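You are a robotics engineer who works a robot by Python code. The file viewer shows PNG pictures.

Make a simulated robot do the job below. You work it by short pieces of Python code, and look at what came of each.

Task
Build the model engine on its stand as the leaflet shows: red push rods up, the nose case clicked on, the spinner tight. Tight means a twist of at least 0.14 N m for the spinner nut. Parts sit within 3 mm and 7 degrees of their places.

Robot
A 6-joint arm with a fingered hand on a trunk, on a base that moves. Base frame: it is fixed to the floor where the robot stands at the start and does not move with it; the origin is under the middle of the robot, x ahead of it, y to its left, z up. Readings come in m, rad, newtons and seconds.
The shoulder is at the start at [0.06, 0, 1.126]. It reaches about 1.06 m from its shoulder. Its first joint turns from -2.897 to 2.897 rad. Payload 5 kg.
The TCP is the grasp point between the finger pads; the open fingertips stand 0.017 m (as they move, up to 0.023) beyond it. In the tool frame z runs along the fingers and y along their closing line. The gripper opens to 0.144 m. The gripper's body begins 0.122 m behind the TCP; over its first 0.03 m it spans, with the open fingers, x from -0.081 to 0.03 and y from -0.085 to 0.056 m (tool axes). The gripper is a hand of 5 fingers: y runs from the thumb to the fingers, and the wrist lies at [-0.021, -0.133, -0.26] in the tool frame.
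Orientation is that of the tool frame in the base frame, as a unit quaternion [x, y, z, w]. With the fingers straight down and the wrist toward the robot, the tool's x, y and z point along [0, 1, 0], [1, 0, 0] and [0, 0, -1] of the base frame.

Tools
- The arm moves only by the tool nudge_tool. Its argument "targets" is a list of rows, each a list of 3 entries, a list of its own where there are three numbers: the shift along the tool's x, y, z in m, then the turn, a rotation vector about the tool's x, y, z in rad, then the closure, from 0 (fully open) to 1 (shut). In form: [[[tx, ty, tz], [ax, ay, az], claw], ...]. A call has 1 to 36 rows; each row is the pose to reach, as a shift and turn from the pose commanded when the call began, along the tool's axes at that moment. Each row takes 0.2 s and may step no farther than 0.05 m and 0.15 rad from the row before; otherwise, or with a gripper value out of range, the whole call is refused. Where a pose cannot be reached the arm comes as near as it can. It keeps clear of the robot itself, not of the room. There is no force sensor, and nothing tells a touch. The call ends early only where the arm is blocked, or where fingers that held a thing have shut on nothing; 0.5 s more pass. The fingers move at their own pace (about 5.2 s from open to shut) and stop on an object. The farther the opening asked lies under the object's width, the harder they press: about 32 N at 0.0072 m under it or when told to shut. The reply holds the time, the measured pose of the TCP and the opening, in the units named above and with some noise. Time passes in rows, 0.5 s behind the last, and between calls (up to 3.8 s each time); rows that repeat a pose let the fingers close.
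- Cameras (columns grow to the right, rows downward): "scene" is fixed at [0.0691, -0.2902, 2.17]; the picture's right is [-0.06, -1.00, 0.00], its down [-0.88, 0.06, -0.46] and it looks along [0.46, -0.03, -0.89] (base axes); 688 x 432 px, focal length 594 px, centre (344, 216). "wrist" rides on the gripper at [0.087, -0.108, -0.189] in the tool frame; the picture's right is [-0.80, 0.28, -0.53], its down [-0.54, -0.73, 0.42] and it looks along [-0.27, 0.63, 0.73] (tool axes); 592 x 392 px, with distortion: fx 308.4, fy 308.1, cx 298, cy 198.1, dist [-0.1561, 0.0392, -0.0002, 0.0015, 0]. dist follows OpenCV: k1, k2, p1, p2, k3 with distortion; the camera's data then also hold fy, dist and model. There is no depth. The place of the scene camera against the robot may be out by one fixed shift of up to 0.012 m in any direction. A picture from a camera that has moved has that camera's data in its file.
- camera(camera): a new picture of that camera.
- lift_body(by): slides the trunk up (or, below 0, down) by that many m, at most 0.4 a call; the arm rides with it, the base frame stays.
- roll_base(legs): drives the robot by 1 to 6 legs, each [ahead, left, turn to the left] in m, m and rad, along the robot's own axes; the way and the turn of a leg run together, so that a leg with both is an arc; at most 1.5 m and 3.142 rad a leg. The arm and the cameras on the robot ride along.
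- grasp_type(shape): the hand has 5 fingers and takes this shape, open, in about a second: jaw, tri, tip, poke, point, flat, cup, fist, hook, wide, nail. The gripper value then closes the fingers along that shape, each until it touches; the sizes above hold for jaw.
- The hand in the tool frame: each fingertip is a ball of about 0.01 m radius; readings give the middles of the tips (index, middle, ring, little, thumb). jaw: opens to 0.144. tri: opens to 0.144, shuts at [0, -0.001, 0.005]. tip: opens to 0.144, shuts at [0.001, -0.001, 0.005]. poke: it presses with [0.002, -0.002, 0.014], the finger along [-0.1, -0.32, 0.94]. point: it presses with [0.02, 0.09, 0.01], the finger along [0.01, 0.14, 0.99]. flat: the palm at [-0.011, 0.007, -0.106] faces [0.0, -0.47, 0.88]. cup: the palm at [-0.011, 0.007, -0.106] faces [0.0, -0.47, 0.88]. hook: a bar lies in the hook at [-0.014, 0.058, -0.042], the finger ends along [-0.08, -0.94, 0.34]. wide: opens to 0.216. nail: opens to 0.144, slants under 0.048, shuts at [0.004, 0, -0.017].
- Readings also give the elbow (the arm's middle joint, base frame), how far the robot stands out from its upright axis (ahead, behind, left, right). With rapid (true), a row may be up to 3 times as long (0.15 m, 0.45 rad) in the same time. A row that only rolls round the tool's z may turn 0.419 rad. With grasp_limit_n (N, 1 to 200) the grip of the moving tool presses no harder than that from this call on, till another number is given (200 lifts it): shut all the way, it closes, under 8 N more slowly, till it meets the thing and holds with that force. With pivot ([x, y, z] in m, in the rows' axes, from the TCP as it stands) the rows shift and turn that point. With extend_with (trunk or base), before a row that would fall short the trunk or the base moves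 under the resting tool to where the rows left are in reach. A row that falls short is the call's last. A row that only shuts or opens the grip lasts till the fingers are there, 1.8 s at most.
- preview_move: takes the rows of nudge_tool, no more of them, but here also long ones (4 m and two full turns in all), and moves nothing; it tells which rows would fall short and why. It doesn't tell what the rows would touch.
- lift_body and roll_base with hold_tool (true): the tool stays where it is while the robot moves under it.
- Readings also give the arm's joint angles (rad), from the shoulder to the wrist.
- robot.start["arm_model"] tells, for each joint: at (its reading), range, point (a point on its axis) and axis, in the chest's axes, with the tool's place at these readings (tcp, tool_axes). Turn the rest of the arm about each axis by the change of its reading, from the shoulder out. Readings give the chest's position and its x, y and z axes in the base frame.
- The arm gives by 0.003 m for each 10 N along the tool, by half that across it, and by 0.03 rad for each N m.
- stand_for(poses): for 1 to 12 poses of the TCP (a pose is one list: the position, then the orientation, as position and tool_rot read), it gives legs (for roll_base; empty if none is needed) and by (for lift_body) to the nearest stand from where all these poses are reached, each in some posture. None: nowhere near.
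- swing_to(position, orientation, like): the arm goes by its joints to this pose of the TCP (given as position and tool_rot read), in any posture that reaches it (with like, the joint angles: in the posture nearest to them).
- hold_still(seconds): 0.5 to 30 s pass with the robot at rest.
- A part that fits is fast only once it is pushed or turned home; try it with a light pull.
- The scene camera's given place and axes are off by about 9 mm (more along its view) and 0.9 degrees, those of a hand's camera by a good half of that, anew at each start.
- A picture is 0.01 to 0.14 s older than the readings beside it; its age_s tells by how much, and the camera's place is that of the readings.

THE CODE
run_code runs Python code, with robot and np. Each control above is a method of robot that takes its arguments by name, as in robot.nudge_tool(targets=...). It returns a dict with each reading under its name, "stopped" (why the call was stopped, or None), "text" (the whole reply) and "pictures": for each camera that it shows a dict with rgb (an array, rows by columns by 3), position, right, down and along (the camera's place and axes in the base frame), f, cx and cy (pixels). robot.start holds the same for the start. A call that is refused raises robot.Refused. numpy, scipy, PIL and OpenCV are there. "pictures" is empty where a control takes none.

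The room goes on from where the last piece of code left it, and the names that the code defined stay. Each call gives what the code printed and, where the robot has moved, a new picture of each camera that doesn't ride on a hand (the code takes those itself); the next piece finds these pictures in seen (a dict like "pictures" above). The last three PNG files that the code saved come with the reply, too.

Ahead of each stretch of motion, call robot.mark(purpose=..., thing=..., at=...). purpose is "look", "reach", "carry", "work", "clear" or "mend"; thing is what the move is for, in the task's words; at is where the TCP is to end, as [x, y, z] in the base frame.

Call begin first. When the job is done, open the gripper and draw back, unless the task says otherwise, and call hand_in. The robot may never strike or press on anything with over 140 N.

Request:
begin()

```text
The code runs in /workdir/runs/start0.
time_s: 0.0
position: [-0.0675, -0.4494, 1.1048]
tool_rot: [0.707, 0.707, 0.002, 0.001]
gripper_width: 0.1436
shape: jaw
fingertips: [[0.0083, 0.081, 0.0052], [-0.0154, 0.0818, 0.0061], [-0.0392, 0.0826, 0.0004], [-0.0609, 0.0798, -0.0259], [-0.0005, -0.0825, 0.0031]]
joint angles: [2.079, 0.278, 0.0, 1.609, -0.082, 1.953, -2.798]
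elbow: [-0.0036, -0.1163, 1.4532]
trunk travel left (down, up): [-0.535, 0.055]
robot x, y, heading: [-0.0013, 0.0035, -0.004]
stands out: [0.319, 0.319, 0.319, 0.538]
chest position: [-0.0013, 0.0005, 1.1255]
chest axes: [[1.0, 0.0, 0.001], [0.0, 1.0, 0.0009], [-0.001, -0.0009, 1.0]]
at 0 s; pictures: scene
```

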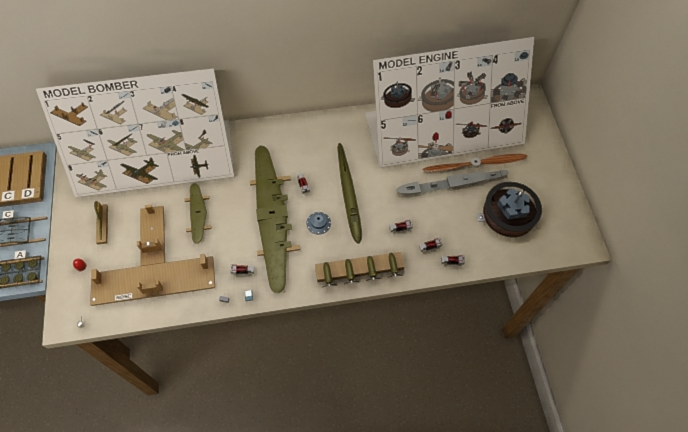

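```python
import numpy as np, cv2, json
from PIL import Image
s=robot.start
for k,v in s.items():
    if k not in('pictures',): print(k, v)
p=s['pictures']['scene']
print({k:v for k,v in p.items() if k!='rgb'})
def crop(rgb,x0,y0,x1,y1,k,name):
    im=Image.fromarray(rgb).crop((x0,y0,x1,y1)).resize((int((x1-x0)*k),int((y1-y0)*k)),Image.LANCZOS); im.save(name)
crop(p['rgb'],360,25,550,175,6,'a.png')
crop(p['rgb'],370,140,580,290,6,'b.png')
w=robot.camera(camera='wrist')
print(w['text'])
pw=w['pictures']['wrist']
print({k:v for k,v in pw.items() if k!='rgb'})
Image.fromarray(pw['rgb']).save('w.png')
```

```text
stopped None
text time_s: 0.0
position: [-0.0675, -0.4494, 1.1048]
tool_rot: [0.707, 0.707, 0.002, 0.001]
gripper_width: 0.1436
shape: jaw
fingertips: [[0.0083, 0.081, 0.0052], [-0.0154, 0.0818, 0.0061], [-0.0392, 0.0826, 0.0004], [-0.0609, 0.0798, -0.0259], [-0.0005, -0.0825, 0.0031]]
joint angles: [2.079, 0.278, 0.0, 1.609, -0.082, 1.953, -2.798]
elbow: [-0.0036, -0.1163, 1.4532]
trunk travel left (down, up): [-0.535, 0.055]
robot x, y, heading: [-0.0013, 0.0035, -0.004]
stands out: [0.319, 0.319, 0.319, 0.538]
chest position: [-0.0013, 0.0005, 1.1255]
chest axes: [[1.0, 0.0, 0.001], [0.0, 1.0, 0.0009], [-0.001, -0.0009, 1.0]]
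time_s 0.0
position [-0.0675, -0.4494, 1.1048]
tool_rot [0.707, 0.707, 0.002, 0.001]
gripper_width 0.1436
shape jaw
fingertips [[0.0083, 0.081, 0.0052], [-0.0154, 0.0818, 0.0061], [-0.0392, 0.0826, 0.0004], [-0.0609, 0.0798, -0.0259], [-0.0005, -0.0825, 0.0031]]
joint angles [2.079, 0.278, 0.0, 1.609, -0.082, 1.953, -2.798]
elbow [-0.0036, -0.1163, 1.4532]
trunk travel left (down, up) [-0.535, 0.055]
robot x, y, heading [-0.0013, 0.0035, -0.004]
stands out [0.319, 0.319, 0.319, 0.538]
chest position [-0.0013, 0.0005, 1.1255]
chest axes [[1.0, 0.0, 0.001], [0.0, 1.0, 0.0009], [-0.001, -0.0009, 1.0]]
arm_model {'at': [2.07799, 0.27698, 0.0, 1.60989, -0.08255, 1.95267, -2.79706], 'range': [[-2.86234, 2.86234], [-1.46608, 2.05949], [0.0, 0.0], [0.03491, 2.56563], [-2.86234, 2.86234], [-2.86234, 2.86234], [-3.00197, 3.00197]], 'point': [[0.0609, 0.0008, -0.1714], [0.0611, 0.001, 0.0002], [0.0471, -0.0243, 0.1023], [-0.0039, -0.1162, 0.3299], [-0.0704, -0.2359, 0.3264], [-0.1993, -0.4677, 0.24], [-0.1572, -0.4678, 0.1841]], 'axis': [[-0.001, -0.0009, -1.0], [0.8741, -0.4858, -0.0004], [0.0, 0.0, 0.0], [0.8741, -0.4858, -0.0004], [-0.462, -0.831, -0.3098], [0.534, -0.8155, -0.2232], [0.601, -0.001, -0.7992]], 'slides': [False, False, False, False, False, False, False], 'tcp': [-0.0662, -0.4467, -0.0203], 'tool_axes': [[0.0005, 1.0, -0.0009], [1.0, -0.0005, -0.001], [-0.001, -0.0009, -1.0]]}
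{'position': array([ 0.0691, -0.2902,  2.17  ]), 'right': array([-0.063, -0.998,  0.   ]), 'down': array([-0.8838,  0.0558, -0.4645]), 'along': array([ 0.4636, -0.0293, -0.8856]), 'f': 593.5, 'cx': 344.0, 'cy': 216.0, 'age_s': 0.107}
taken
{'position': array([-0.175 , -0.3622,  1.2921]), 'right': array([ 0.2811, -0.7985,  0.5324]), 'down': array([-0.7264, -0.5396, -0.4257]), 'along': array([ 0.6271, -0.2672, -0.7316]), 'f': 308.4, 'cx': 298.0, 'cy': 198.1, 'fy': 308.1, 'dist': array([-0.1561,  0.0392, -0.0002,  0.0015,  0.    ]), 'model': 'radial', 'age_s': 0.12}
at 0 s; pictures: a.png, b.png, w.png
```

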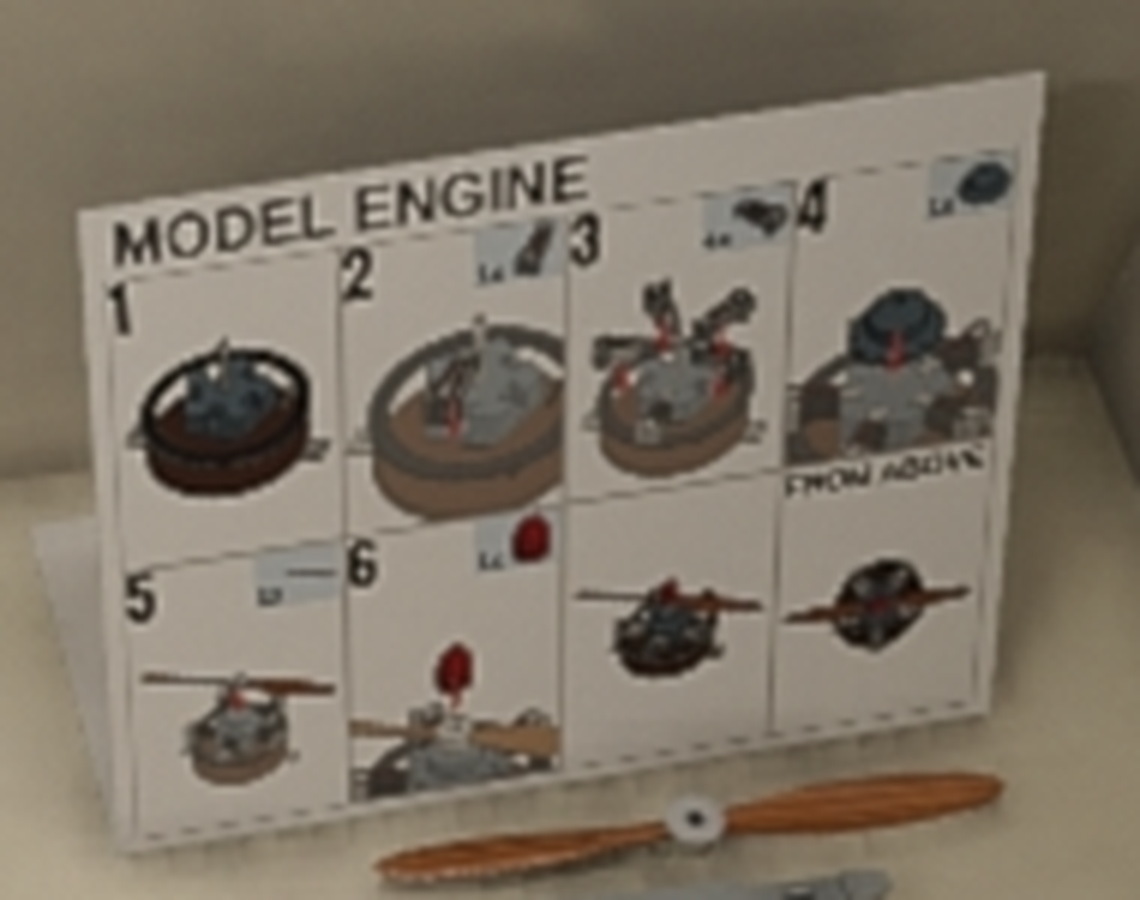

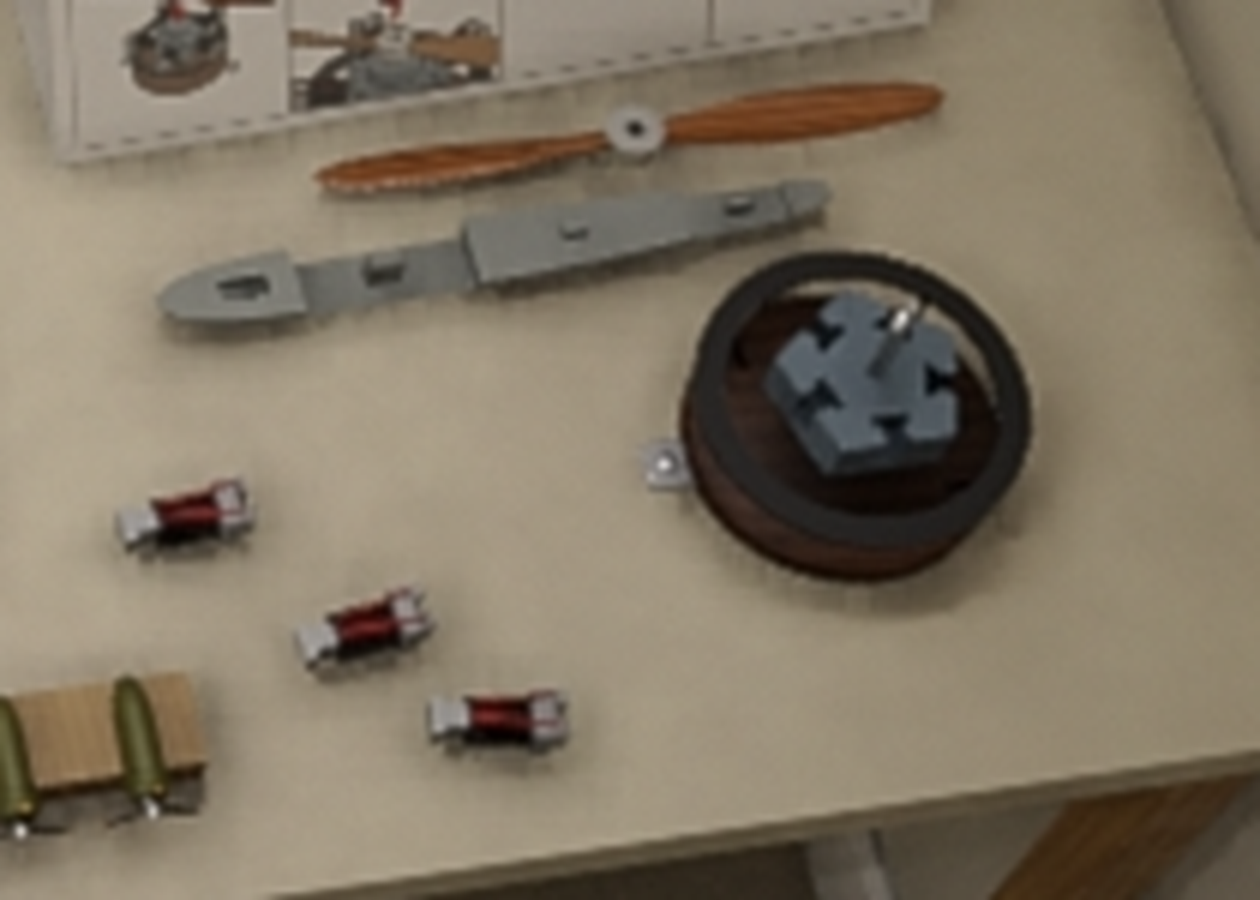

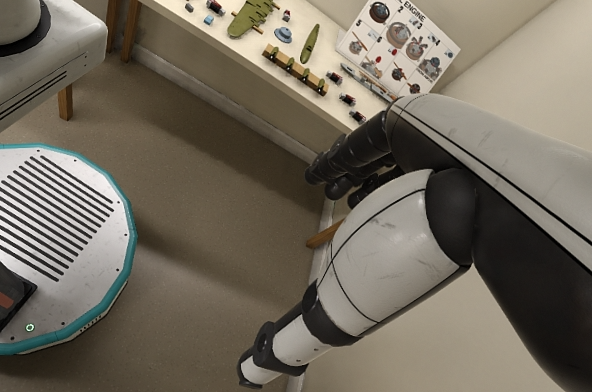

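```python
def avg(cam,n=8):
    ims=[];
    for i in range(n):
        q=robot.camera(camera=cam)['pictures'][cam]; ims.append(q['rgb'].astype(float))
    q=dict(q); q['rgb']=np.clip(np.mean(ims,0)+.5,0,255).astype(np.uint8); q['std']=np.std(ims,0).mean(); return q
S0=avg('scene',10); print(S0['std'])
W0=avg('wrist',6); print(W0['std'])
crop(S0['rgb'],200,130,420,320,6,'a.png')
crop(S0['rgb'],30,170,270,350,5,'b.png')
crop(S0['rgb'],470,170,555,250,12,'c.png')
print(robot.camera(camera='scene').keys())
```

```text
0.7064724910234443
5.331372281679518
dict_keys(['stopped', 'text', 'taken', 'pictures'])
at 0 s; pictures: a.png, b.png, c.png
```

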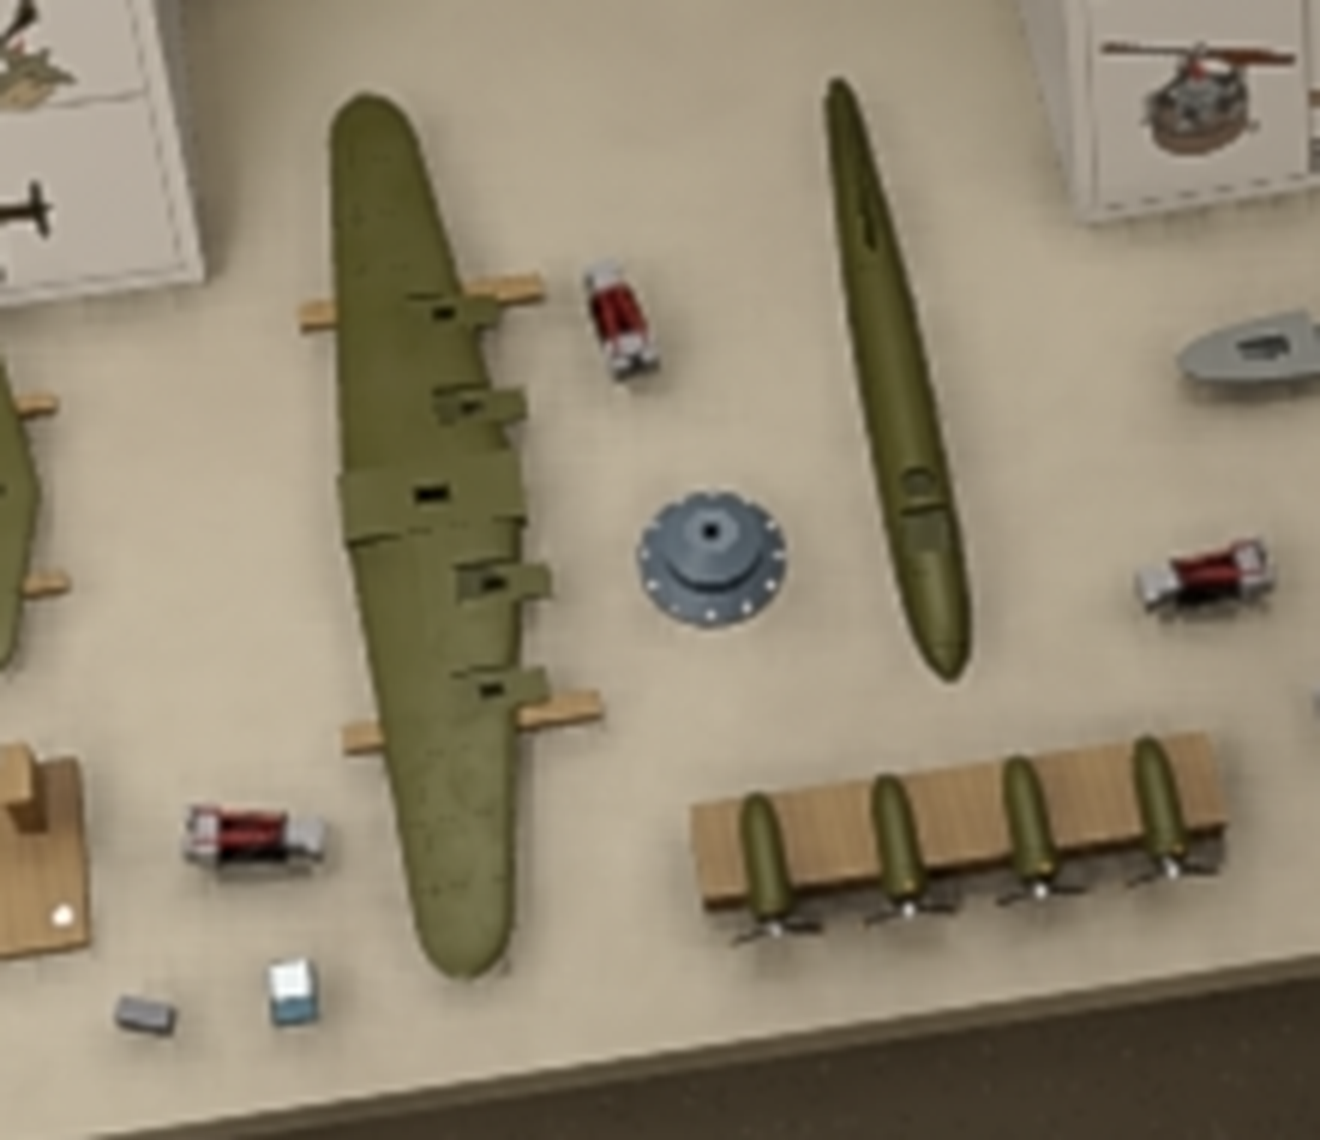

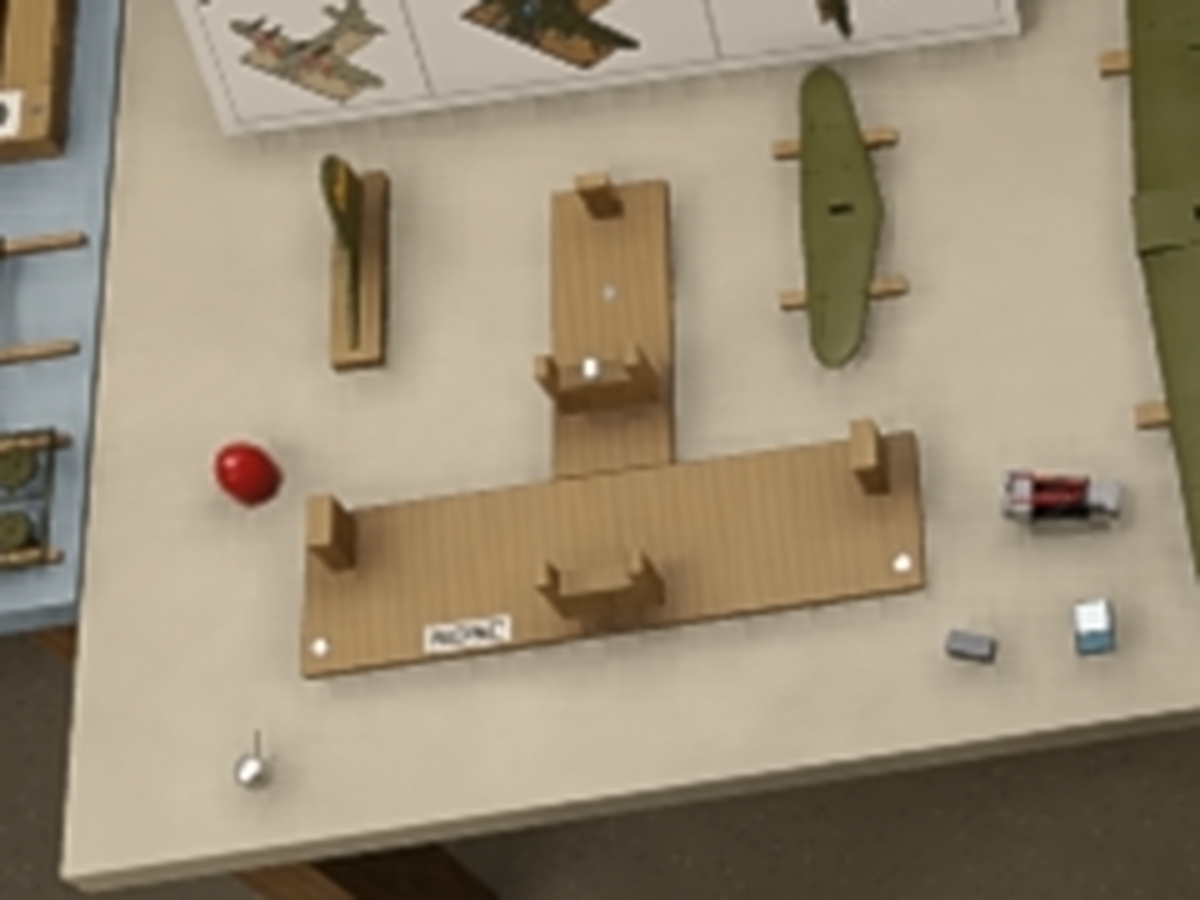

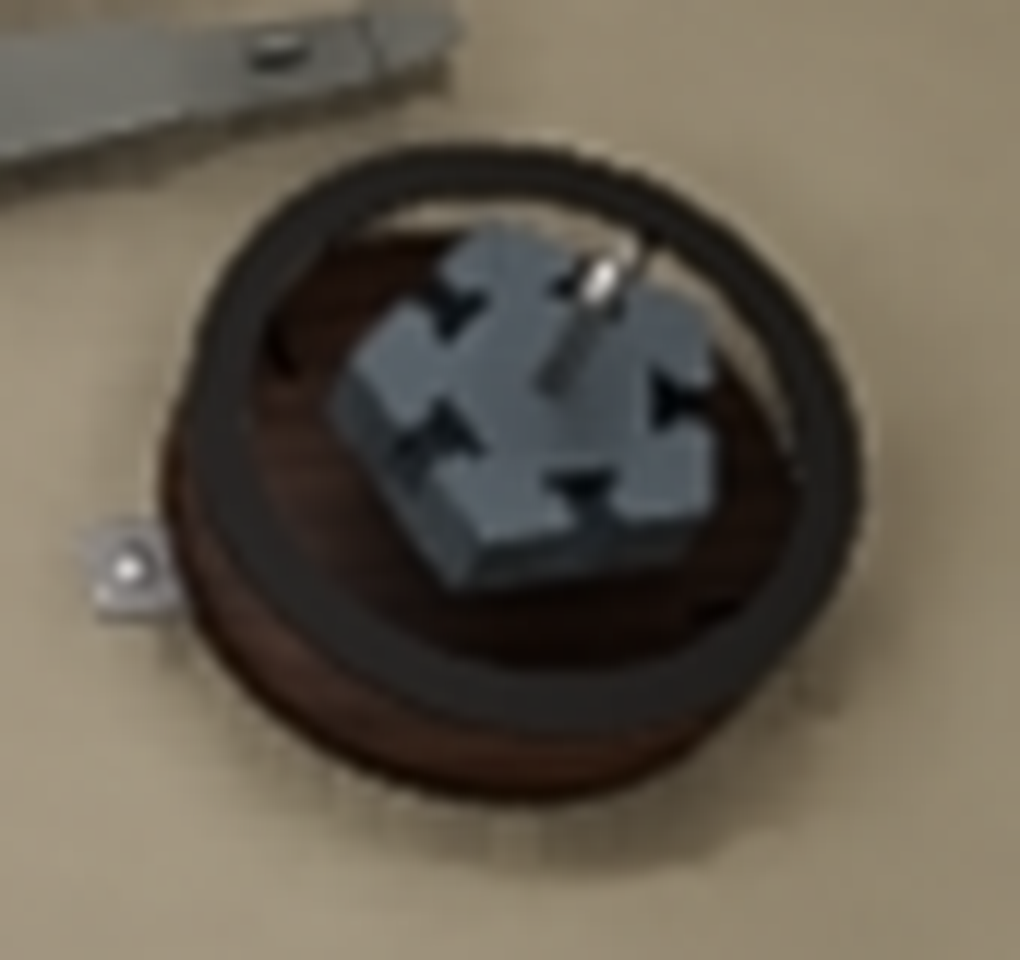

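```python
crop(S0['rgb'],370,45,460,115,14,'a.png')
crop(S0['rgb'],445,40,540,150,10,'b.png')
crop(W0['rgb'],170,0,470,150,4.5,'c.png')
```

```text
at 0 s; pictures: a.png, b.png, c.png
```

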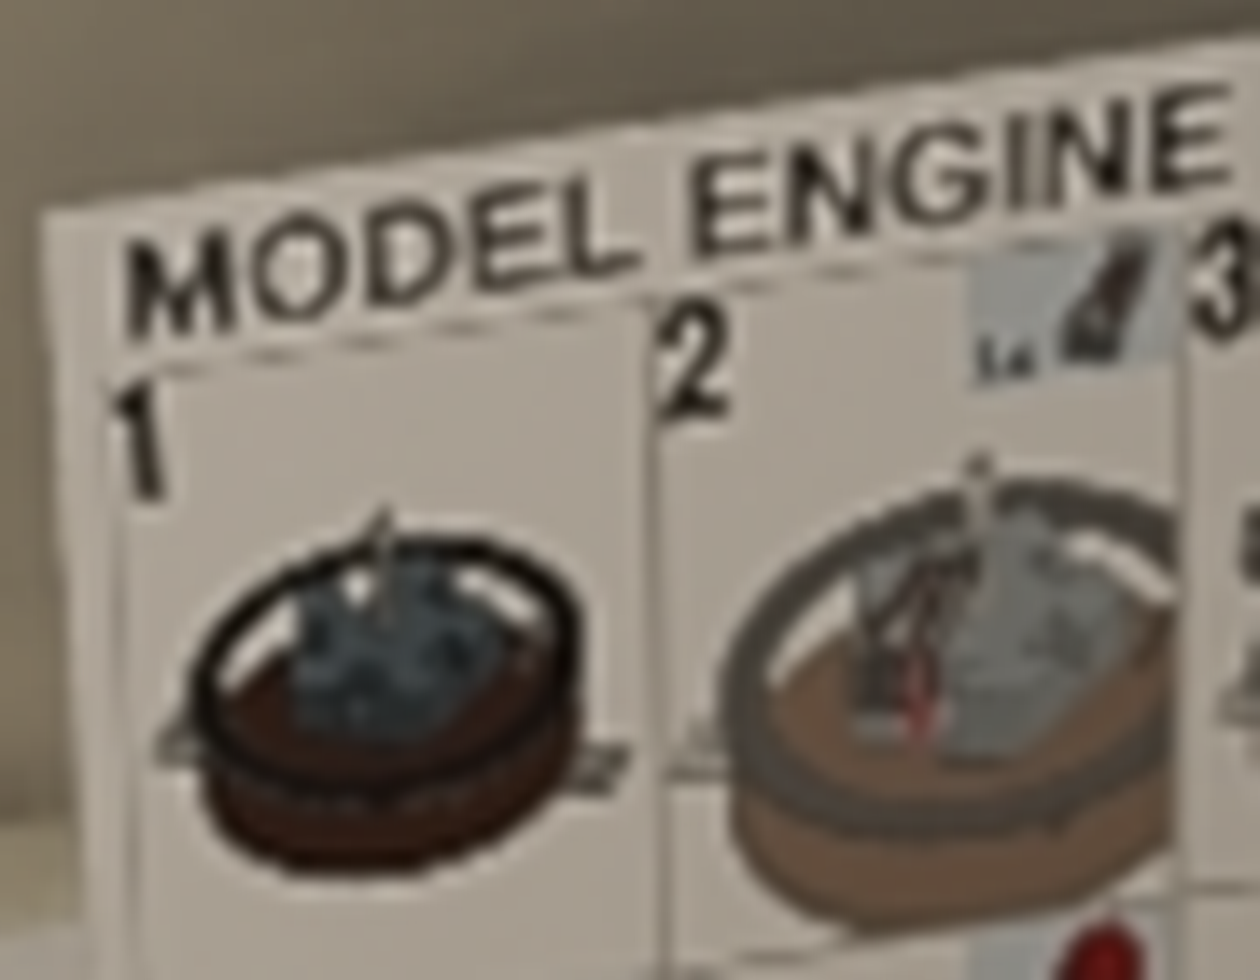

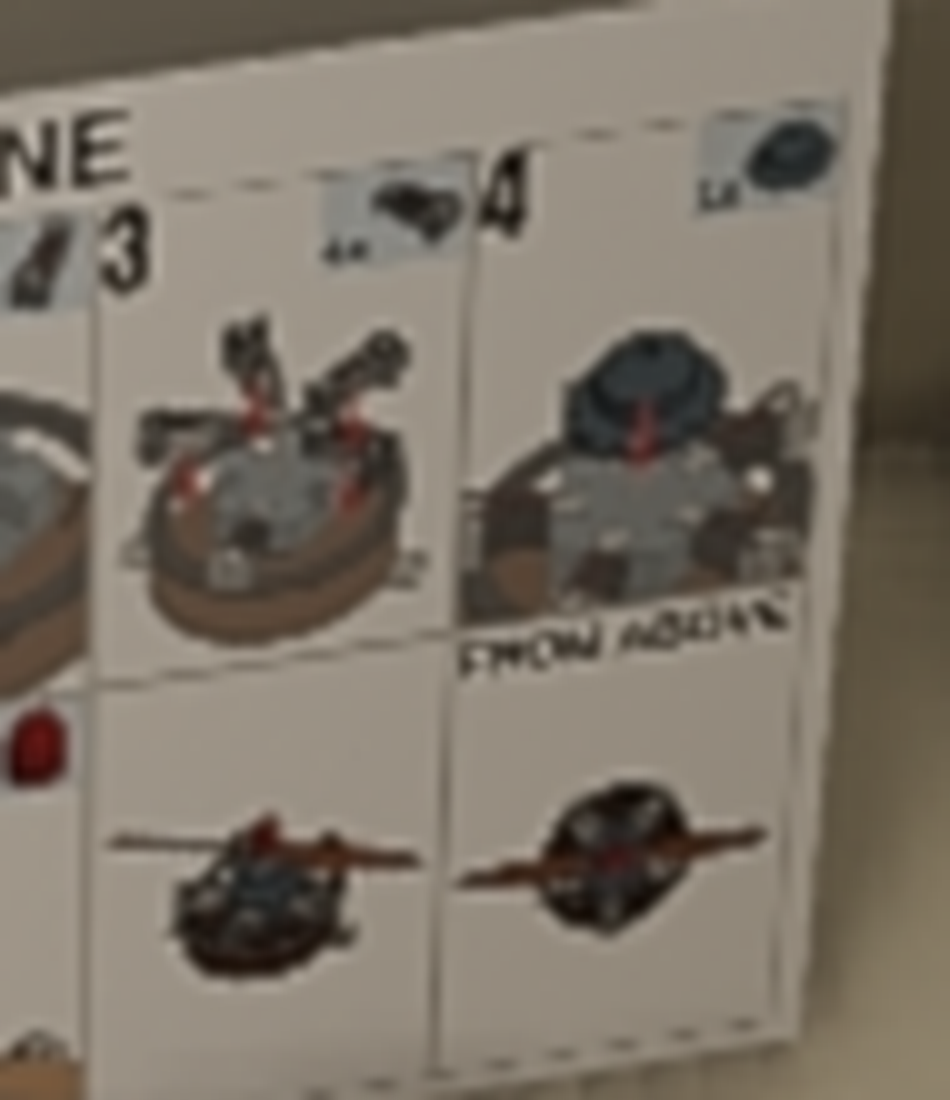

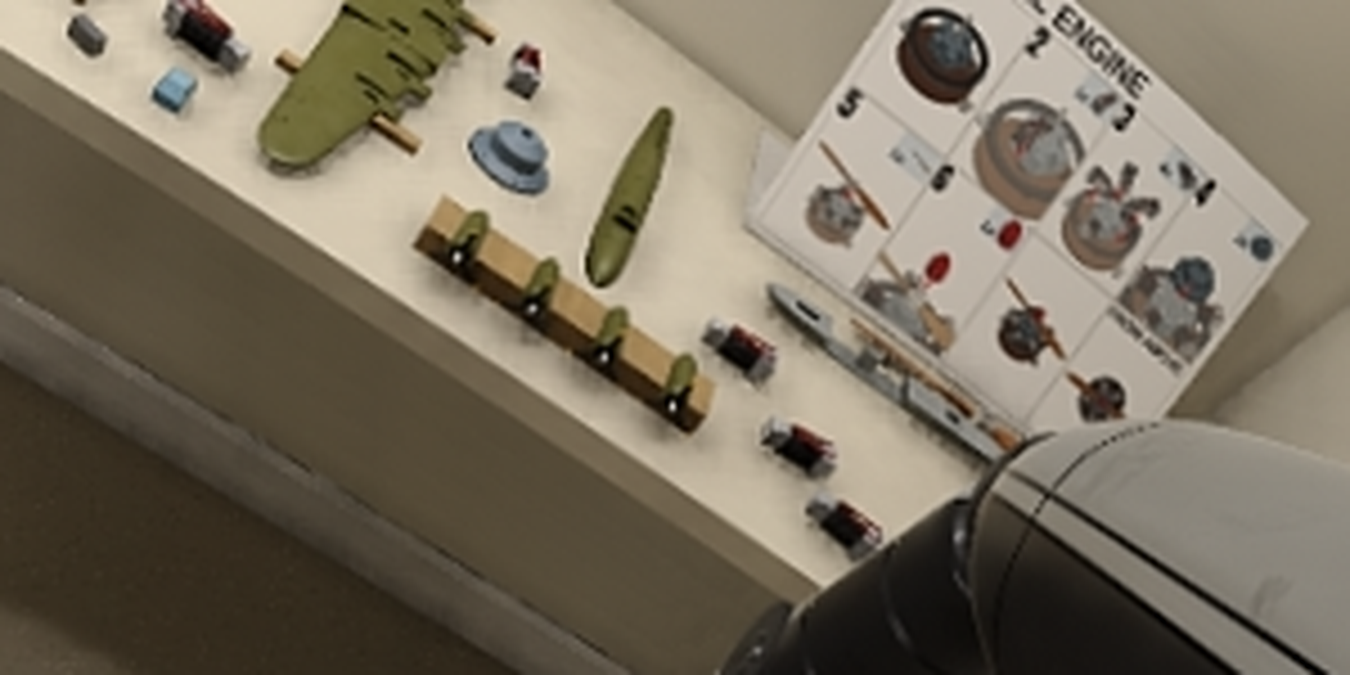

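```python
from scipy.spatial.transform import Rotation as Rot, Slerp
from scipy.optimize import least_squares
np.set_printoptions(precision=4,suppress=True,linewidth=160)
def Kof(c): return np.array([[c['f'],0,c['cx']],[0,c.get('fy',c['f']),c['cy']],[0,0,1.]])
def Rof(c):
    M=np.array([c['right'],c['down'],c['along']]).T
    u,_,vt=np.linalg.svd(M); return u@vt
def ray(c,uv):
    d=c.get('dist',np.zeros(5))
    n=cv2.undistortPointsIter(np.array([[uv]],float),Kof(c),np.array(d,float),None,None,(3,50,1e-9))[0,0]
    v=Rof(c)@np.array([n[0],n[1],1]); return np.array(c['position']),v/np.linalg.norm(v)
def proj(c,P):
    P=np.atleast_2d(P).astype(float); X=(P-c['position'])@Rof(c)
    uv,_=cv2.projectPoints(X,np.zeros(3),np.zeros(3),Kof(c),np.array(c.get('dist',np.zeros(5)),float)); return uv[:,0]
def atz(c,uv,z):
    o,v=ray(c,uv); return o+v*(z-o[2])/v[2]
def tri(obs):
    A=np.zeros((3,3));b=np.zeros(3); rs=[]
    for c,uv in obs:
        o,v=ray(c,uv); M=np.eye(3)-np.outer(v,v); A+=M;b+=M@o; rs.append((o,M))
    P=np.linalg.solve(A,b); return P,[round(float(np.linalg.norm(M@(P-o))),4) for o,M in rs]
wc=lambda x,y:(170+x/4.5-.5,y/4.5-.5)
sa=lambda x,y:(200+x/6-.5,130+y/6-.5)
sb=lambda x,y:(370+x/6-.5,140+y/6-.5)
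for n,a,b in [('nose top',sa(711,531),wc(525,133)),('blue',sa(292,985),wc(175,87)),('grey',sa(146,1014),wc(87,35)),('stick',sa(600,706),wc(417,146)),('stick2',sa(345,738),wc(280,58)),('cylA',sb(185,520),wc(740,348)),('cylB',sb(365,630),wc(799,446)),('cylC',sb(498,718),wc(843,523)),('cylD',sa(255,838),wc(205,30)),('cylE',sa(620,320),wc(526,68))]:
    print(n,tri([(S0,a),(W0,b)]))
```

```text
nose top (array([ 0.7726, -0.2801,  0.8255]), [0.0122, 0.0122])
blue (array([ 0.5903, -0.1021,  0.8024]), [0.0136, 0.0136])
grey (array([ 0.5831, -0.0431,  0.8005]), [0.0138, 0.0138])
stick (array([ 0.7041, -0.23  ,  0.8044]), [0.0127, 0.0127])
stick2 (array([ 0.7005, -0.1229,  0.7977]), [0.0139, 0.0139])
cylA (array([ 0.7384, -0.4885,  0.8169]), [0.0119, 0.0119])
cylB (array([ 0.6814, -0.5568,  0.8176]), [0.0107, 0.0107])
cylC (array([ 0.6374, -0.6058,  0.8183]), [0.0103, 0.0103])
cylD (array([ 0.6526, -0.0864,  0.8094]), [0.0127, 0.0127])
cylE (array([ 0.8884, -0.2448,  0.8112]), [0.0129, 0.0129])
at 0 s; pictures: none, as the robot has not moved
```

```python
zt=0.795
for n,uv,z in [('tab FL',(43,345),zt),('tab FR',(609,259),zt),('tab BR',(546,84),zt),('tab Bmid',(300,113),zt),('stand case top',(470+555/12,170+390/12),zt+.075),('ring c',(470+525/12,170+440/12),zt+.05),('prop hub',sb(635,128),zt+.02),('prop L',sb(318,180),zt+.01),('prop R',sb(942,95),zt+.01),('spinner',(30+250/5,170+475/5),zt+.015),('leaf BL',(380,166),zt),('leaf BR',(525,143),zt),('wall floor',(560,430),0),('wall floor2',(508,290),0),('wallfloor back',(20,300),0)]:
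    print(n,atz(S0,uv,z))
print('leaf TR',tri([(S0,(534,37)),(W0,wc(1308,222))]))
am=robot.start['arm_model']
q0=np.array(am['at']); AX=np.array(am['axis']); PT=np.array(am['point']); RNG=np.array(am['range'])
T0=np.eye(4); T0[:3,:3]=np.array(am['tool_axes']).T; T0[:3,3]=am['tcp']
def fk(q,pts=False):
    T=np.eye(4); out=[]
    for i in range(7):
        out.append(T[:3,:3]@PT[i]+T[:3,3])
        if i==2: continue
        R=Rot.from_rotvec(AX[i]/np.linalg.norm(AX[i])*(q[i]-q0[i])).as_matrix()
        A=np.eye(4);A[:3,:3]=R;A[:3,3]=PT[i]-R@PT[i]; T=T@A
    T=T@T0
    return (T,np.array(out)) if pts else T
T,pp=fk(np.zeros(7),True); print(T,pp)
print(T0[:3,:3].T@AX[6], T0[:3,:3].T@(PT[6]-T0[:3,3]),T0[:3,:3].T@(PT[5]-T0[:3,3]))
```

```text
tab FL [0.492  0.3913 0.795 ]
tab FR [ 0.6247 -0.9945  0.795 ]
tab BR [ 1.1918 -0.9605  0.795 ]
tab Bmid [ 1.131  -0.2304  0.795 ]
stand case top [ 0.7605 -0.7659  0.87  ]
ring c [ 0.7623 -0.7663  0.845 ]
prop hub [ 0.9245 -0.7009  0.815 ]
prop L [ 0.9122 -0.5565  0.805 ]
prop R [ 0.9397 -0.847   0.805 ]
spinner [0.6853 0.3269 0.81  ]
leaf BL [ 0.9369 -0.4437  0.795 ]
leaf BR [ 0.9871 -0.8554  0.795 ]
wall floor [ 0.3204 -1.0576  0.    ]
wall floor2 [ 0.8418 -0.9758  0.    ]
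wallfloor back [0.9197 0.9038 0.    ]
leaf TR (array([ 1.1212, -0.8403,  1.0639]), [0.0075, 0.0075])
[[ 0.0001 -0.798   0.6027  0.1124]
 [ 1.      0.0006  0.0006  0.0232]
 [-0.0009  0.6027  0.798   1.0521]
 [ 0.      0.      0.      1.    ]] [[ 0.0609  0.0008 -0.1714]
 [ 0.061   0.001   0.0002]
 [ 0.0612  0.0011  0.1063]
 [ 0.1006  0.0012  0.3539]
 [ 0.0616  0.0014  0.4852]
 [ 0.0619  0.0016  0.7642]
 [ 0.0621  0.0017  0.8341]]
[0.     0.6018 0.7986] [-0.0213 -0.0912 -0.2043] [-0.0213 -0.1333 -0.2601]
at 0 s; pictures: none, as the robot has not moved
```

```python
def Rdown(psi_deg):
    p=np.radians(psi_deg); y=np.array([np.cos(p),np.sin(p),0]); z=np.array([0,0,-1.]); return np.array([np.cross(y,z),y,z]).T
IDX=[0,1,3,4,5,6]
AXn=AX/np.maximum(np.linalg.norm(AX,axis=1,keepdims=True),1e-9)
def rotm(a,t):
    K=np.array([[0,-a[2],a[1]],[a[2],0,-a[0]],[-a[1],a[0],0]]); return np.eye(3)+np.sin(t)*K+(1-np.cos(t))*K@K
def fkj(q):
    R=np.eye(3);t=np.zeros(3);ax=[];ps=[]
    for i in IDX:
        ax.append(R@AXn[i]); ps.append(R@PT[i]+t)
        Ri=rotm(AXn[i],q[i]-q0[i]); t=t+R@(PT[i]-Ri@PT[i]); R=R@Ri
    p=R@T0[:3,3]+t; Rt=R@T0[:3,:3]; ax=np.array(ax);ps=np.array(ps)
    J=np.vstack([np.cross(ax,p-ps).T,ax.T]); return p,Rt,J,ps
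def ik(p,R,q,it=40):
    q=np.array(q,float)
    for k in range(it):
        pp,RR,J,_=fkj(q); e=np.r_[p-pp,cv2.Rodrigues(R@RR.T)[0].ravel()]
        if np.linalg.norm(e)<2e-4: break
        d=J.T@np.linalg.solve(J@J.T+1e-4*np.eye(6),e); m=np.abs(d).max()
        q[IDX]+=d*min(1,0.5/m)
    return q,np.linalg.norm(e)
def margin(q): return min(np.min((q-RNG[:,0])[IDX]),np.min((RNG[:,1]-q)[IDX]))
def sols(p,R,chest):
    out=[]; pc=p-chest
    a=-np.arctan2(pc[1],pc[0]-.06)
    for s6 in(1.5,-1.5):
        best=None
        for s5 in(-1.5,0,1.5):
          for s7 in (-2,0,2):
            q,e=ik(pc,R,[a,.5,0,1.3,s5,s6,s7])
            q=(q+np.pi)%(2*np.pi)-np.pi
            if e<1e-3 and np.sign(q[5])==np.sign(s6) and q[3]>0: best=q;break
          if best is not None:break
        out.append(best)
    return out
C0=np.array([0.761,-0.766,0.87])
for chest in [np.array([0.17,-0.42,1.126])]:
    print(chest)
    for u in [185.5,113.5,41.5,-30.5,-102.5]:
        p=C0+0.058*np.array([np.cos(np.radians(u)),np.sin(np.radians(u)),0])
        print('slot',u,u+90,*[None if q is None else np.round(q,2) for q in sols(p,Rdown(u+90),chest)])
    for n,p,ps in [('A',[.74,-.49,.81],6),('C',[.64,-.6,.81],0),('D',[.65,-.086,.81],180),('D',[.65,-.086,.81],0),('E',[.888,-.245,.81],-80),('nose',[.77,-.28,.82],0),('prop',[.925,-.70,.82],5),('prop',[.925,-.70,.82],-85),('spin',[.685,.327,.81],60)]:
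        print(n,ps,*[None if q is None else np.round(q,2) for q in sols(np.array(p),Rdown(ps),chest)])
    for ps in range(-180,180,20):
        print('c',ps,*[None if q is None else np.round(q,2) for q in sols(C0+[0,0,.06],Rdown(ps),chest)])
```

```text
[ 0.17  -0.42   1.126]
slot 185.5 275.5 [ 0.47  0.48  0.    1.97 -1.28  0.71  1.73] [ 0.47  0.48  0.    1.97  2.23 -0.71 -1.05]
slot 113.5 203.5 [ 0.34  0.87  0.    1.29 -0.99  1.8   1.97] [ 0.34  0.87  0.    1.29 -3.   -1.8  -0.04]
slot 41.5 131.5 None None
slot -30.5 59.5 [ 0.76  1.12  0.    0.83  0.13  1.68 -2.48] [ 0.76  1.12  0.    0.83 -2.   -1.68  1.67]
slot -102.5 -12.5 [ 0.8   0.61  0.    1.75  0.9   0.46 -1.59] [ 0.8   0.61  0.    1.75 -2.   -0.46  1.79]
A 6 [ 0.27  0.45  0.    2.27  2.17  0.34 -2.67] [ 0.27  0.45  0.    2.27 -0.8  -0.34  0.65]
C 0 [ 0.63  0.37  0.    2.42  1.92  0.48 -2.73] [ 0.63  0.37  0.    2.42 -0.98 -0.48  0.66]
D 180 [-0.57  0.96  0.    1.29 -0.21  1.76  3.03] [-0.57  0.96  0.    1.29 -2.26 -1.76  0.98]
D 0 [-0.83  0.49  0.    2.18 -1.71  0.53  2.16] [-0.83  0.49  0.    2.18  1.7  -0.53 -0.71]
E -80 [-0.46  1.03  0.    1.14 -1.08  1.48  1.73] [-0.46  1.03  0.    1.14  2.91 -1.48 -0.55]
nose 0 [-0.28  0.47  0.    2.18 -2.31  0.25  2.42] [-0.28  0.47  0.    2.18  0.96 -0.25 -0.59]
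prop 5 [ 0.51  0.91  0.    1.35  0.71  0.54 -1.43] [ 0.51  0.91  0.    1.35 -2.15 -0.54  1.99]
prop -85 [ 0.22  1.    0.    1.18 -1.09  1.07  1.47] [ 0.22  1.    0.    1.18  2.62 -1.07 -1.1 ]
spin 60 [-0.99  1.26  0.    0.72 -0.09  0.6  -0.26] [-0.99  1.26  0.    0.72 -2.92 -0.6  -3.09]
c -180 [ 0.46  1.09  0.    0.73 -1.22  2.44  1.73] [ 0.46  1.09  0.    0.73 -2.48 -2.44  0.47]
c -160 [ 0.41  0.94  0.    0.99 -1.14  2.09  1.73] [ 0.41  0.94  0.    0.99 -2.86 -2.09  0.01]
c -140 [ 0.38  0.81  0.    1.24 -1.1   1.76  1.69] [ 0.38  0.81  0.    1.24  3.12 -1.76 -0.36]
c -120 [ 0.36  0.68  0.    1.46 -1.1   1.44  1.63] [ 0.36  0.68  0.    1.46  2.87 -1.44 -0.68]
c -100 [ 0.38  0.56  0.    1.65 -1.11  1.12  1.55] [ 0.38  0.56  0.    1.65  2.64 -1.12 -0.98]
c -80 [ 0.42  0.47  0.    1.8  -1.11  0.8   1.43] [ 0.42  0.47  0.    1.8   2.45 -0.8  -1.3 ]
c -60 [ 0.5   0.41  0.    1.9  -1.02  0.48  1.19] [ 0.5   0.41  0.    1.9   2.37 -0.48 -1.71]
c -40 [ 0.59  0.39  0.    1.93 -0.39  0.23  0.36] [ 0.59  0.39  0.    1.93  2.87 -0.23 -2.67]
c -20 [ 0.68  0.42  0.    1.88  0.65  0.34 -1.07] [ 0.68  0.42  0.    1.88 -2.32 -0.34  2.25]
c 0 [ 0.75  0.49  0.    1.77  0.72  0.65 -1.61] [ 0.75  0.49  0.    1.77 -2.09 -0.65  1.87]
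c 20 [ 0.79  0.59  0.    1.61  0.58  0.97 -1.94] [ 0.79  0.59  0.    1.61 -2.05 -0.97  1.72]
c 40 [ 0.79  0.7   0.    1.41  0.38  1.29 -2.23] [ 0.79  0.7   0.    1.41 -2.04 -1.29  1.64]
c 60 [ 0.78  0.84  0.    1.18  0.16  1.62 -2.53] [ 0.78  0.84  0.    1.18 -2.02 -1.62  1.58]
c 80 [ 0.74  0.98  0.    0.94 -0.11  1.96 -2.86] [ 0.74  0.98  0.    0.94 -1.97 -1.96  1.56]
c 100 [ 0.69  1.13  0.    0.67 -0.45  2.34  2.99] [ 0.69  1.13  0.    0.67 -1.86 -2.34  1.58]
c 120 [ 0.63  1.29  0.    0.36 -1.08  2.92  2.26] [ 0.63  1.29  0.    0.36 -1.5  -2.93  1.83]
c 140 None None
c 160 [ 0.51  1.25  0.    0.44 -1.54  3.    1.52] [ 0.51  1.25  0.    0.44 -1.82 -3.    1.25]
at 0 s; pictures: none, as the robot has not moved
```

```python
import time
def uvec(a): return np.array([np.cos(np.radians(a)),np.sin(np.radians(a)),0])
def sol_neg(p,R,chest,s6=-1.3):
    pc=p-chest; a=-np.arctan2(pc[1],pc[0]-.06)
    for s5,s7 in ([(-2,1),(-2.8,0),(2.3,-1),(0,0),(-2,2.5)] if s6<0 else [(-1,1.7),(0.3,-2.2),(2,-2.6),(-2,2.3)]):
        q,e=ik(pc,R,[a,.6,0,1.5,s5,s6,s7],25); q=(q+np.pi)%(2*np.pi)-np.pi
        if e<1e-3 and q[5]*s6>0 and q[3]>0: return q
keys=[('s%d'%u,C0+0.058*uvec(u)+[0,0,.04],u+90) for u in [185.5,113.5,41.5,-30.5,-102.5]]+[('A',[.74,-.49,.81],6),('C',[.64,-.6,.81],0),('D',[.65,-.086,.85],180),('E',[.888,-.245,.81],-80),('nose',[.77,-.28,.82],0),('prop',[.925,-.70,.82],5)]
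t=time.time()
for cx,cy in [(0.15,-.5),(0.15,-.6),(0.2,-.42),(0.2,-.5),(0.25,-.35),(0.25,-.42),(0.3,-.35)]:
    chest=np.array([cx,cy,1.176]); print(chest)
    for n,p,ps in keys:
        q=sol_neg(np.array(p),Rdown(ps),chest); q2=sol_neg(np.array(p),Rdown(ps),chest,1.3)
        print('  ',n,None if q is None else np.round(q[IDX],2),None if q2 is None else np.round(q2[4:],2))
print(time.time()-t)
```

```text
[ 0.15  -0.5    1.176]
   s185 [ 0.3   0.48  2.    2.28 -0.8  -0.89] [-1.28  0.8   1.84]
   s113 [ 0.22  0.88  1.3  -2.92 -1.83  0.07] [-0.94  1.83  2.06]
   s41 [ 0.42  1.37  0.38 -1.8  -2.6   1.52] [-0.8   2.61  2.52]
   s-30 [ 0.65  0.99  1.09 -2.03 -1.47  1.58] [ 0.26  1.47 -2.41]
   s-102 [ 0.66  0.54  1.89 -1.86 -0.33  1.67] [ 1.12  0.33 -1.64]
   A [ 0.07  0.6   2.22 -0.23 -0.38  0.27] [ 2.72  0.38 -3.07]
   C [ 0.39  0.51  2.45 -0.38 -0.56  0.3 ] [ 2.48  0.56 -3.13]
   D [-0.65  1.17  0.91 -2.13 -1.95  1.19] [-0.26  1.95  3.06]
   E [-0.54  1.35  0.68  3.05 -1.69 -0.5 ] [-1.12  1.69  1.61]
   nose [-0.43  0.67  2.01  1.18 -0.33 -0.64] [-2.13  0.33  2.33]
   prop [ 0.38  0.96  1.4  -2.05 -0.38  1.88] [ 0.9   0.38 -1.45]
[ 0.15  -0.6    1.176]
   s185 [ 0.09  0.44  2.07  2.38 -0.91 -0.73] [-1.24  0.91  1.94]
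   s113 [ 0.06  0.84  1.37 -2.84 -1.85  0.21] [-0.86  1.85  2.18]
   s41 [ 0.3   1.13  0.84 -2.07 -2.16  1.26] [-0.43  2.16  2.9 ]
   s-30 [ 0.53  0.83  1.39 -2.03 -1.26  1.49] [ 0.41  1.26 -2.34]
   s-102 [ 0.49  0.44  2.08 -1.5  -0.19  1.38] [ 1.54  0.19 -1.86]
   A [-0.18  0.6   2.2   0.24 -0.36  0.01] [-3.08  0.36  2.97]
   C [ 0.07  0.48  2.51  0.05 -0.58  0.17] [2.9  0.58 3.02]
   D None None
   E None None
   nose [-0.61  0.75  1.84  1.68 -0.41 -0.96] [-1.67  0.41  1.97]
   prop [ 0.23  0.9   1.53 -1.94 -0.24  1.82] [ 1.08  0.24 -1.44]
[ 0.2   -0.42   1.176]
   s185 [ 0.5   0.45  2.05  2.13 -0.66 -0.98] [-1.35  0.66  1.82]
   s113 [ 0.36  0.81  1.42 -3.06 -1.7  -0.07] [-0.96  1.7   2.03]
   s41 [ 0.55  1.3   0.53 -1.95 -2.52  1.31] [-0.81  2.52  2.45]
   s-30 [ 0.79  1.04  1.   -2.02 -1.6   1.57] [ 0.16  1.6  -2.53]
   s-102 [ 0.84  0.58  1.83 -1.9  -0.46  1.64] [ 1.01  0.46 -1.73]
   A [ 0.3   0.55  2.32 -0.5  -0.48  0.38] [ 2.4   0.48 -3.01]
   C [ 0.69  0.51  2.45 -0.73 -0.6   0.39] [ 2.1   0.6  -3.06]
   D [-0.6   0.91  1.41 -2.29 -1.67  0.93] [-0.15  1.67  3.07]
   E [-0.48  1.05  1.26  2.85 -1.36 -0.5 ] [-1.06  1.36  1.87]
   nose [-0.3   0.56  2.24  0.67 -0.39 -0.2 ] [-2.67  0.39  2.74]
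   prop [ 0.53  0.94  1.44 -1.95 -0.47  1.71] [ 0.96  0.47 -1.68]
[ 0.2   -0.5    1.176]
   s185 [ 0.33  0.39  2.16  2.17 -0.74 -0.83] [-1.35  0.74  1.93]
   s113 [ 0.23  0.75  1.53 -3.   -1.7   0.04] [-0.89  1.7   2.14]
   s41 [ 0.45  1.08  0.92 -2.15 -2.16  1.12] [-0.52  2.16  2.75]
   s-30 [ 0.7   0.87  1.31 -2.05 -1.4   1.46] [ 0.3   1.4  -2.48]
   s-102 [ 0.73  0.47  2.03 -1.69 -0.35  1.46] [ 1.27  0.36 -1.86]
   A [ 0.07  0.54  2.37 -0.15 -0.48  0.23] [2.75 0.48 3.13]
   C [ 0.46  0.47  2.57 -0.37 -0.65  0.25] [2.44 0.65 3.06]
   D [-0.69  1.04  1.16 -2.19 -1.77  1.1 ] [-0.15  1.77  3.14]
   E [-0.58  1.17  1.03  2.98 -1.54 -0.44] [-1.06  1.54  1.8 ]
   nose [-0.48  0.6   2.15  1.07 -0.4  -0.44] [-2.27  0.4   2.49]
   prop [ 0.41  0.87  1.6  -1.78 -0.36  1.56] [ 1.19  0.36 -1.76]
[ 0.25  -0.35   1.176]
   s185 [ 0.68  0.45  2.06  2.   -0.54 -1.08] [-1.41  0.54  1.79]
   s113 [ 0.49  0.77  1.5   3.11 -1.6  -0.19] [-0.98  1.6   2.  ]
   s41 [ 0.66  1.28  0.55 -2.01 -2.53  1.2 ] [-0.89  2.53  2.32]
   s-30 [ 0.9   1.12  0.85 -2.   -1.76  1.58] [ 0.06  1.76 -2.64]
   s-102 [ 0.99  0.64  1.74 -1.95 -0.59  1.65] [ 0.89  0.59 -1.8 ]
   A [ 0.53  0.54  2.37 -0.76 -0.55  0.45] [ 2.1   0.55 -2.98]
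   C [ 0.95  0.52  2.41 -1.06 -0.63  0.5 ] [ 1.75  0.63 -2.97]
   D [-0.54  0.74  1.74 -2.38 -1.49  0.77] [-0.1   1.49  3.05]
   E [-0.41  0.88  1.6   2.69 -1.17 -0.47] [-1.09  1.17  2.03]
   nose [-0.15  0.48  2.43  0.34 -0.49  0.05] [-3.05  0.49  2.94]
   prop [ 0.67  0.94  1.45 -1.92 -0.57  1.62] [ 0.93  0.57 -1.81]
[ 0.25  -0.42   1.176]
   s185 [ 0.55  0.37  2.19  2.   -0.6  -0.92] [-1.45  0.6   1.92]
   s113 [ 0.39  0.7   1.62 -3.13 -1.59 -0.1 ] [-0.93  1.59  2.1 ]
   s41 [ 0.58  1.07  0.95 -2.22 -2.18  1.01] [-0.6   2.18  2.62]
   s-30 [ 0.84  0.93  1.2  -2.05 -1.54  1.44] [ 0.19  1.54 -2.6 ]
   s-102 [ 0.92  0.52  1.94 -1.8  -0.5   1.5 ] [ 1.09  0.5  -1.9 ]
   A [ 0.34  0.5   2.46 -0.44 -0.57  0.31] [ 2.41  0.57 -3.12]
   C [ 0.8   0.47  2.55 -0.76 -0.66  0.32] [2.04 0.66 3.12]
   D [-0.64  0.82  1.58 -2.3  -1.55  0.89] [-0.07  1.55  3.12]
   E [-0.52  0.95  1.47  2.8  -1.28 -0.43] [-1.05  1.28  2.  ]
   nose [-0.35  0.5   2.38  0.65 -0.48 -0.09] [-2.73  0.48  2.81]
   prop [ 0.58  0.85  1.62 -1.76 -0.46  1.46] [ 1.14  0.46 -1.91]
[ 0.3   -0.35   1.176]
   s185 [ 0.76  0.37  2.18  1.85 -0.47 -1.01] [-1.54  0.48  1.89]
   s113 [ 0.54  0.67  1.68  3.04 -1.49 -0.22] [-0.97  1.49  2.05]
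   s41 [ 0.7   1.08  0.93 -2.27 -2.21  0.92] [-0.7   2.21  2.49]
   s-30 [ 0.96  1.01  1.07 -2.04 -1.69  1.45] [ 0.08  1.69 -2.71]
   s-102 [ 1.07  0.58  1.83 -1.89 -0.63  1.53] [ 0.93  0.63 -1.93]
   A [ 0.62  0.49  2.49 -0.73 -0.62  0.36] [ 2.09  0.62 -3.1 ]
   C [ 1.08  0.5   2.48 -1.12 -0.68  0.44] [ 1.67  0.68 -3.05]
   D [-0.59  0.66  1.89 -2.37 -1.39  0.74] [-0.02  1.39  3.09]
   E [-0.45  0.8   1.77  2.65 -1.11 -0.4 ] [-1.1   1.11  2.15]
   nose [-0.17  0.43  2.57  0.36 -0.59  0.1 ] [-3.08  0.59  2.94]
   prop [ 0.72  0.86  1.61 -1.8  -0.57  1.43] [ 1.05  0.57 -2.  ]
0.32115626335144043
at 0 s; pictures: none, as the robot has not moved
```

```python
for i in range(3):
    r=robot.camera(camera='wrist'); c=r['pictures']['wrist']; print(c['position'],c['along'],c['rgb'].mean())
for chest in [np.array([0.14,-0.56,1.126]),np.array([0.16,-0.56,1.126]),np.array([0.14,-0.56,1.17])]:
  print(chest)
  for n,p,ps in [('via',[.63,-.61,.98],-10),('C hov',[.64,-.6,.87],0),('C',[.64,-.6,.81],0),('mid',[.66,-.66,.93],-40),('B',[.68,-.557,.81],12),('B hov',[.68,-.557,.93],12),('A',[.74,-.49,.81],6),('A hov',[.74,-.49,.93],6)]+keys[:5]:
    q=sol_neg(np.array(p),Rdown(ps),chest); q2=sol_neg(np.array(p),Rdown(ps),chest,1.3)
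    print('  ',n,None if q is None else np.round(q[IDX],2),None if q2 is None else np.round(q2[4:],2))
import inspect
print([m for m in dir(robot) if not m.startswith('_')])
```

```text
[-0.175  -0.3622  1.2921] [ 0.6271 -0.2672 -0.7316] 93.57044608383895
[-0.175  -0.3622  1.2921] [ 0.6271 -0.2672 -0.7316] 100.622122920114
[-0.175  -0.3622  1.2921] [ 0.6271 -0.2672 -0.7316] 99.54668826990256
[ 0.14  -0.56   1.126]
   via [ 0.16 -0.22  2.5  -3.1  -0.24 -3.05] [-0.08  0.24 -0.03]
   C hov [ 0.2   0.12  2.52 -0.66 -0.21  0.6 ] [ 2.37  0.21 -2.65]
   C [ 0.2   0.32  2.51 -0.26 -0.4   0.28] [ 2.68  0.4  -3.06]
   mid [ 0.09  0.03  2.41  2.06 -0.44 -1.36] [-1.3   0.44  1.56]
   B [ 0.13  0.39  2.38 -0.61 -0.37  0.49] [ 2.35  0.37 -2.83]
   B hov [ 0.13  0.06  2.38 -1.91 -0.26  1.77] [ 1.1   0.26 -1.5 ]
   A [-0.08  0.47  2.22 -0.01 -0.23  0.11] [3.01 0.23 3.14]
   A hov [-0.08  0.19  2.21 -2.97 -0.11  3.01] [ 0.12  0.11 -0.19]
   s185 [ 0.17  0.37  2.01  2.46 -0.94 -0.91] [-1.18  0.94  1.74]
   s113 [ 0.12  0.8   1.3  -2.8  -1.97  0.19] [-0.96  1.97  2.04]
   s41 [ 0.34  1.19  0.6  -1.86 -2.48  1.49] [-0.66  2.48  2.69]
   s-30 [ 0.57  0.84  1.24 -2.03 -1.42  1.63] [ 0.3   1.42 -2.33]
   s-102 [ 0.55  0.39  1.98 -2.13 -0.29  2.02] [ 0.86  0.29 -1.27]
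[ 0.16  -0.56   1.126]
   via [ 0.18 -0.28  2.55 -3.07 -0.25 -3.09] [-0.05  0.25 -0.07]
   C hov [ 0.21  0.08  2.58 -0.65 -0.23  0.58] [ 2.38  0.23 -2.67]
   C [ 0.21  0.29  2.56 -0.25 -0.43  0.28] [ 2.67  0.43 -3.09]
   mid [ 0.1  -0.02  2.47  2.04 -0.43 -1.35] [-1.32  0.43  1.58]
   B [ 0.14  0.36  2.44 -0.56 -0.4   0.45] [ 2.38  0.4  -2.89]
   B hov [ 0.14  0.01  2.43 -1.87 -0.26  1.73] [ 1.14  0.26 -1.54]
   A [-0.09  0.44  2.28  0.02 -0.26  0.1 ] [3.03 0.26 3.11]
   A hov [-0.09  0.14  2.27 -2.98 -0.09  3.01] [ 0.12  0.09 -0.18]
   s185 [ 0.18  0.33  2.08  2.44 -0.92 -0.89] [-1.19  0.92  1.76]
   s113 [ 0.13  0.75  1.39 -2.84 -1.92  0.17] [-0.93  1.92  2.08]
   s41 [ 0.35  1.08  0.8  -1.99 -2.32  1.34] [-0.56  2.32  2.77]
   s-30 [ 0.59  0.79  1.32 -2.04 -1.4   1.58] [ 0.31  1.4  -2.36]
   s-102 [ 0.58  0.36  2.03 -2.05 -0.29  1.92] [ 0.94  0.29 -1.37]
[ 0.14 -0.56  1.17]
   via [ 0.17 -0.11  2.54  3.09 -0.07 -3.04] [-0.1   0.07  0.07]
   C hov [ 0.2   0.27  2.51 -0.33 -0.35  0.33] [ 2.64  0.35 -2.99]
   C [ 0.2   0.48  2.48 -0.14 -0.54  0.22] [2.73 0.54 3.09]
   mid [ 0.09  0.15  2.43  1.72 -0.4  -1.01] [-1.63  0.4   1.93]
   B [ 0.13  0.53  2.35 -0.42 -0.47  0.34] [ 2.49  0.47 -3.04]
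   B hov [ 0.13  0.17  2.39 -1.33 -0.24  1.17] [ 1.7   0.24 -2.1 ]
   A [-0.08  0.59  2.19  0.04 -0.34  0.11] [3.01 0.34 3.09]
   A hov [-0.08  0.28  2.23 -0.73 -0.02  0.73] [ 2.4   0.02 -2.43]
   s185 [ 0.17  0.46  2.02  2.36 -0.88 -0.81] [-1.24  0.88  1.87]
   s113 [ 0.12  0.87  1.3  -2.85 -1.88  0.17] [-0.91  1.88  2.11]
   s41 [ 0.34  1.24  0.62 -1.95 -2.36  1.38] [-0.57  2.36  2.76]
   s-30 [ 0.57  0.9   1.24 -2.04 -1.35  1.55] [ 0.34  1.35 -2.35]
   s-102 [ 0.55  0.48  1.99 -1.78 -0.24  1.64] [ 1.23  0.24 -1.62]
['Refused', 'start']
at 0 s; pictures: none, as the robot has not moved
```

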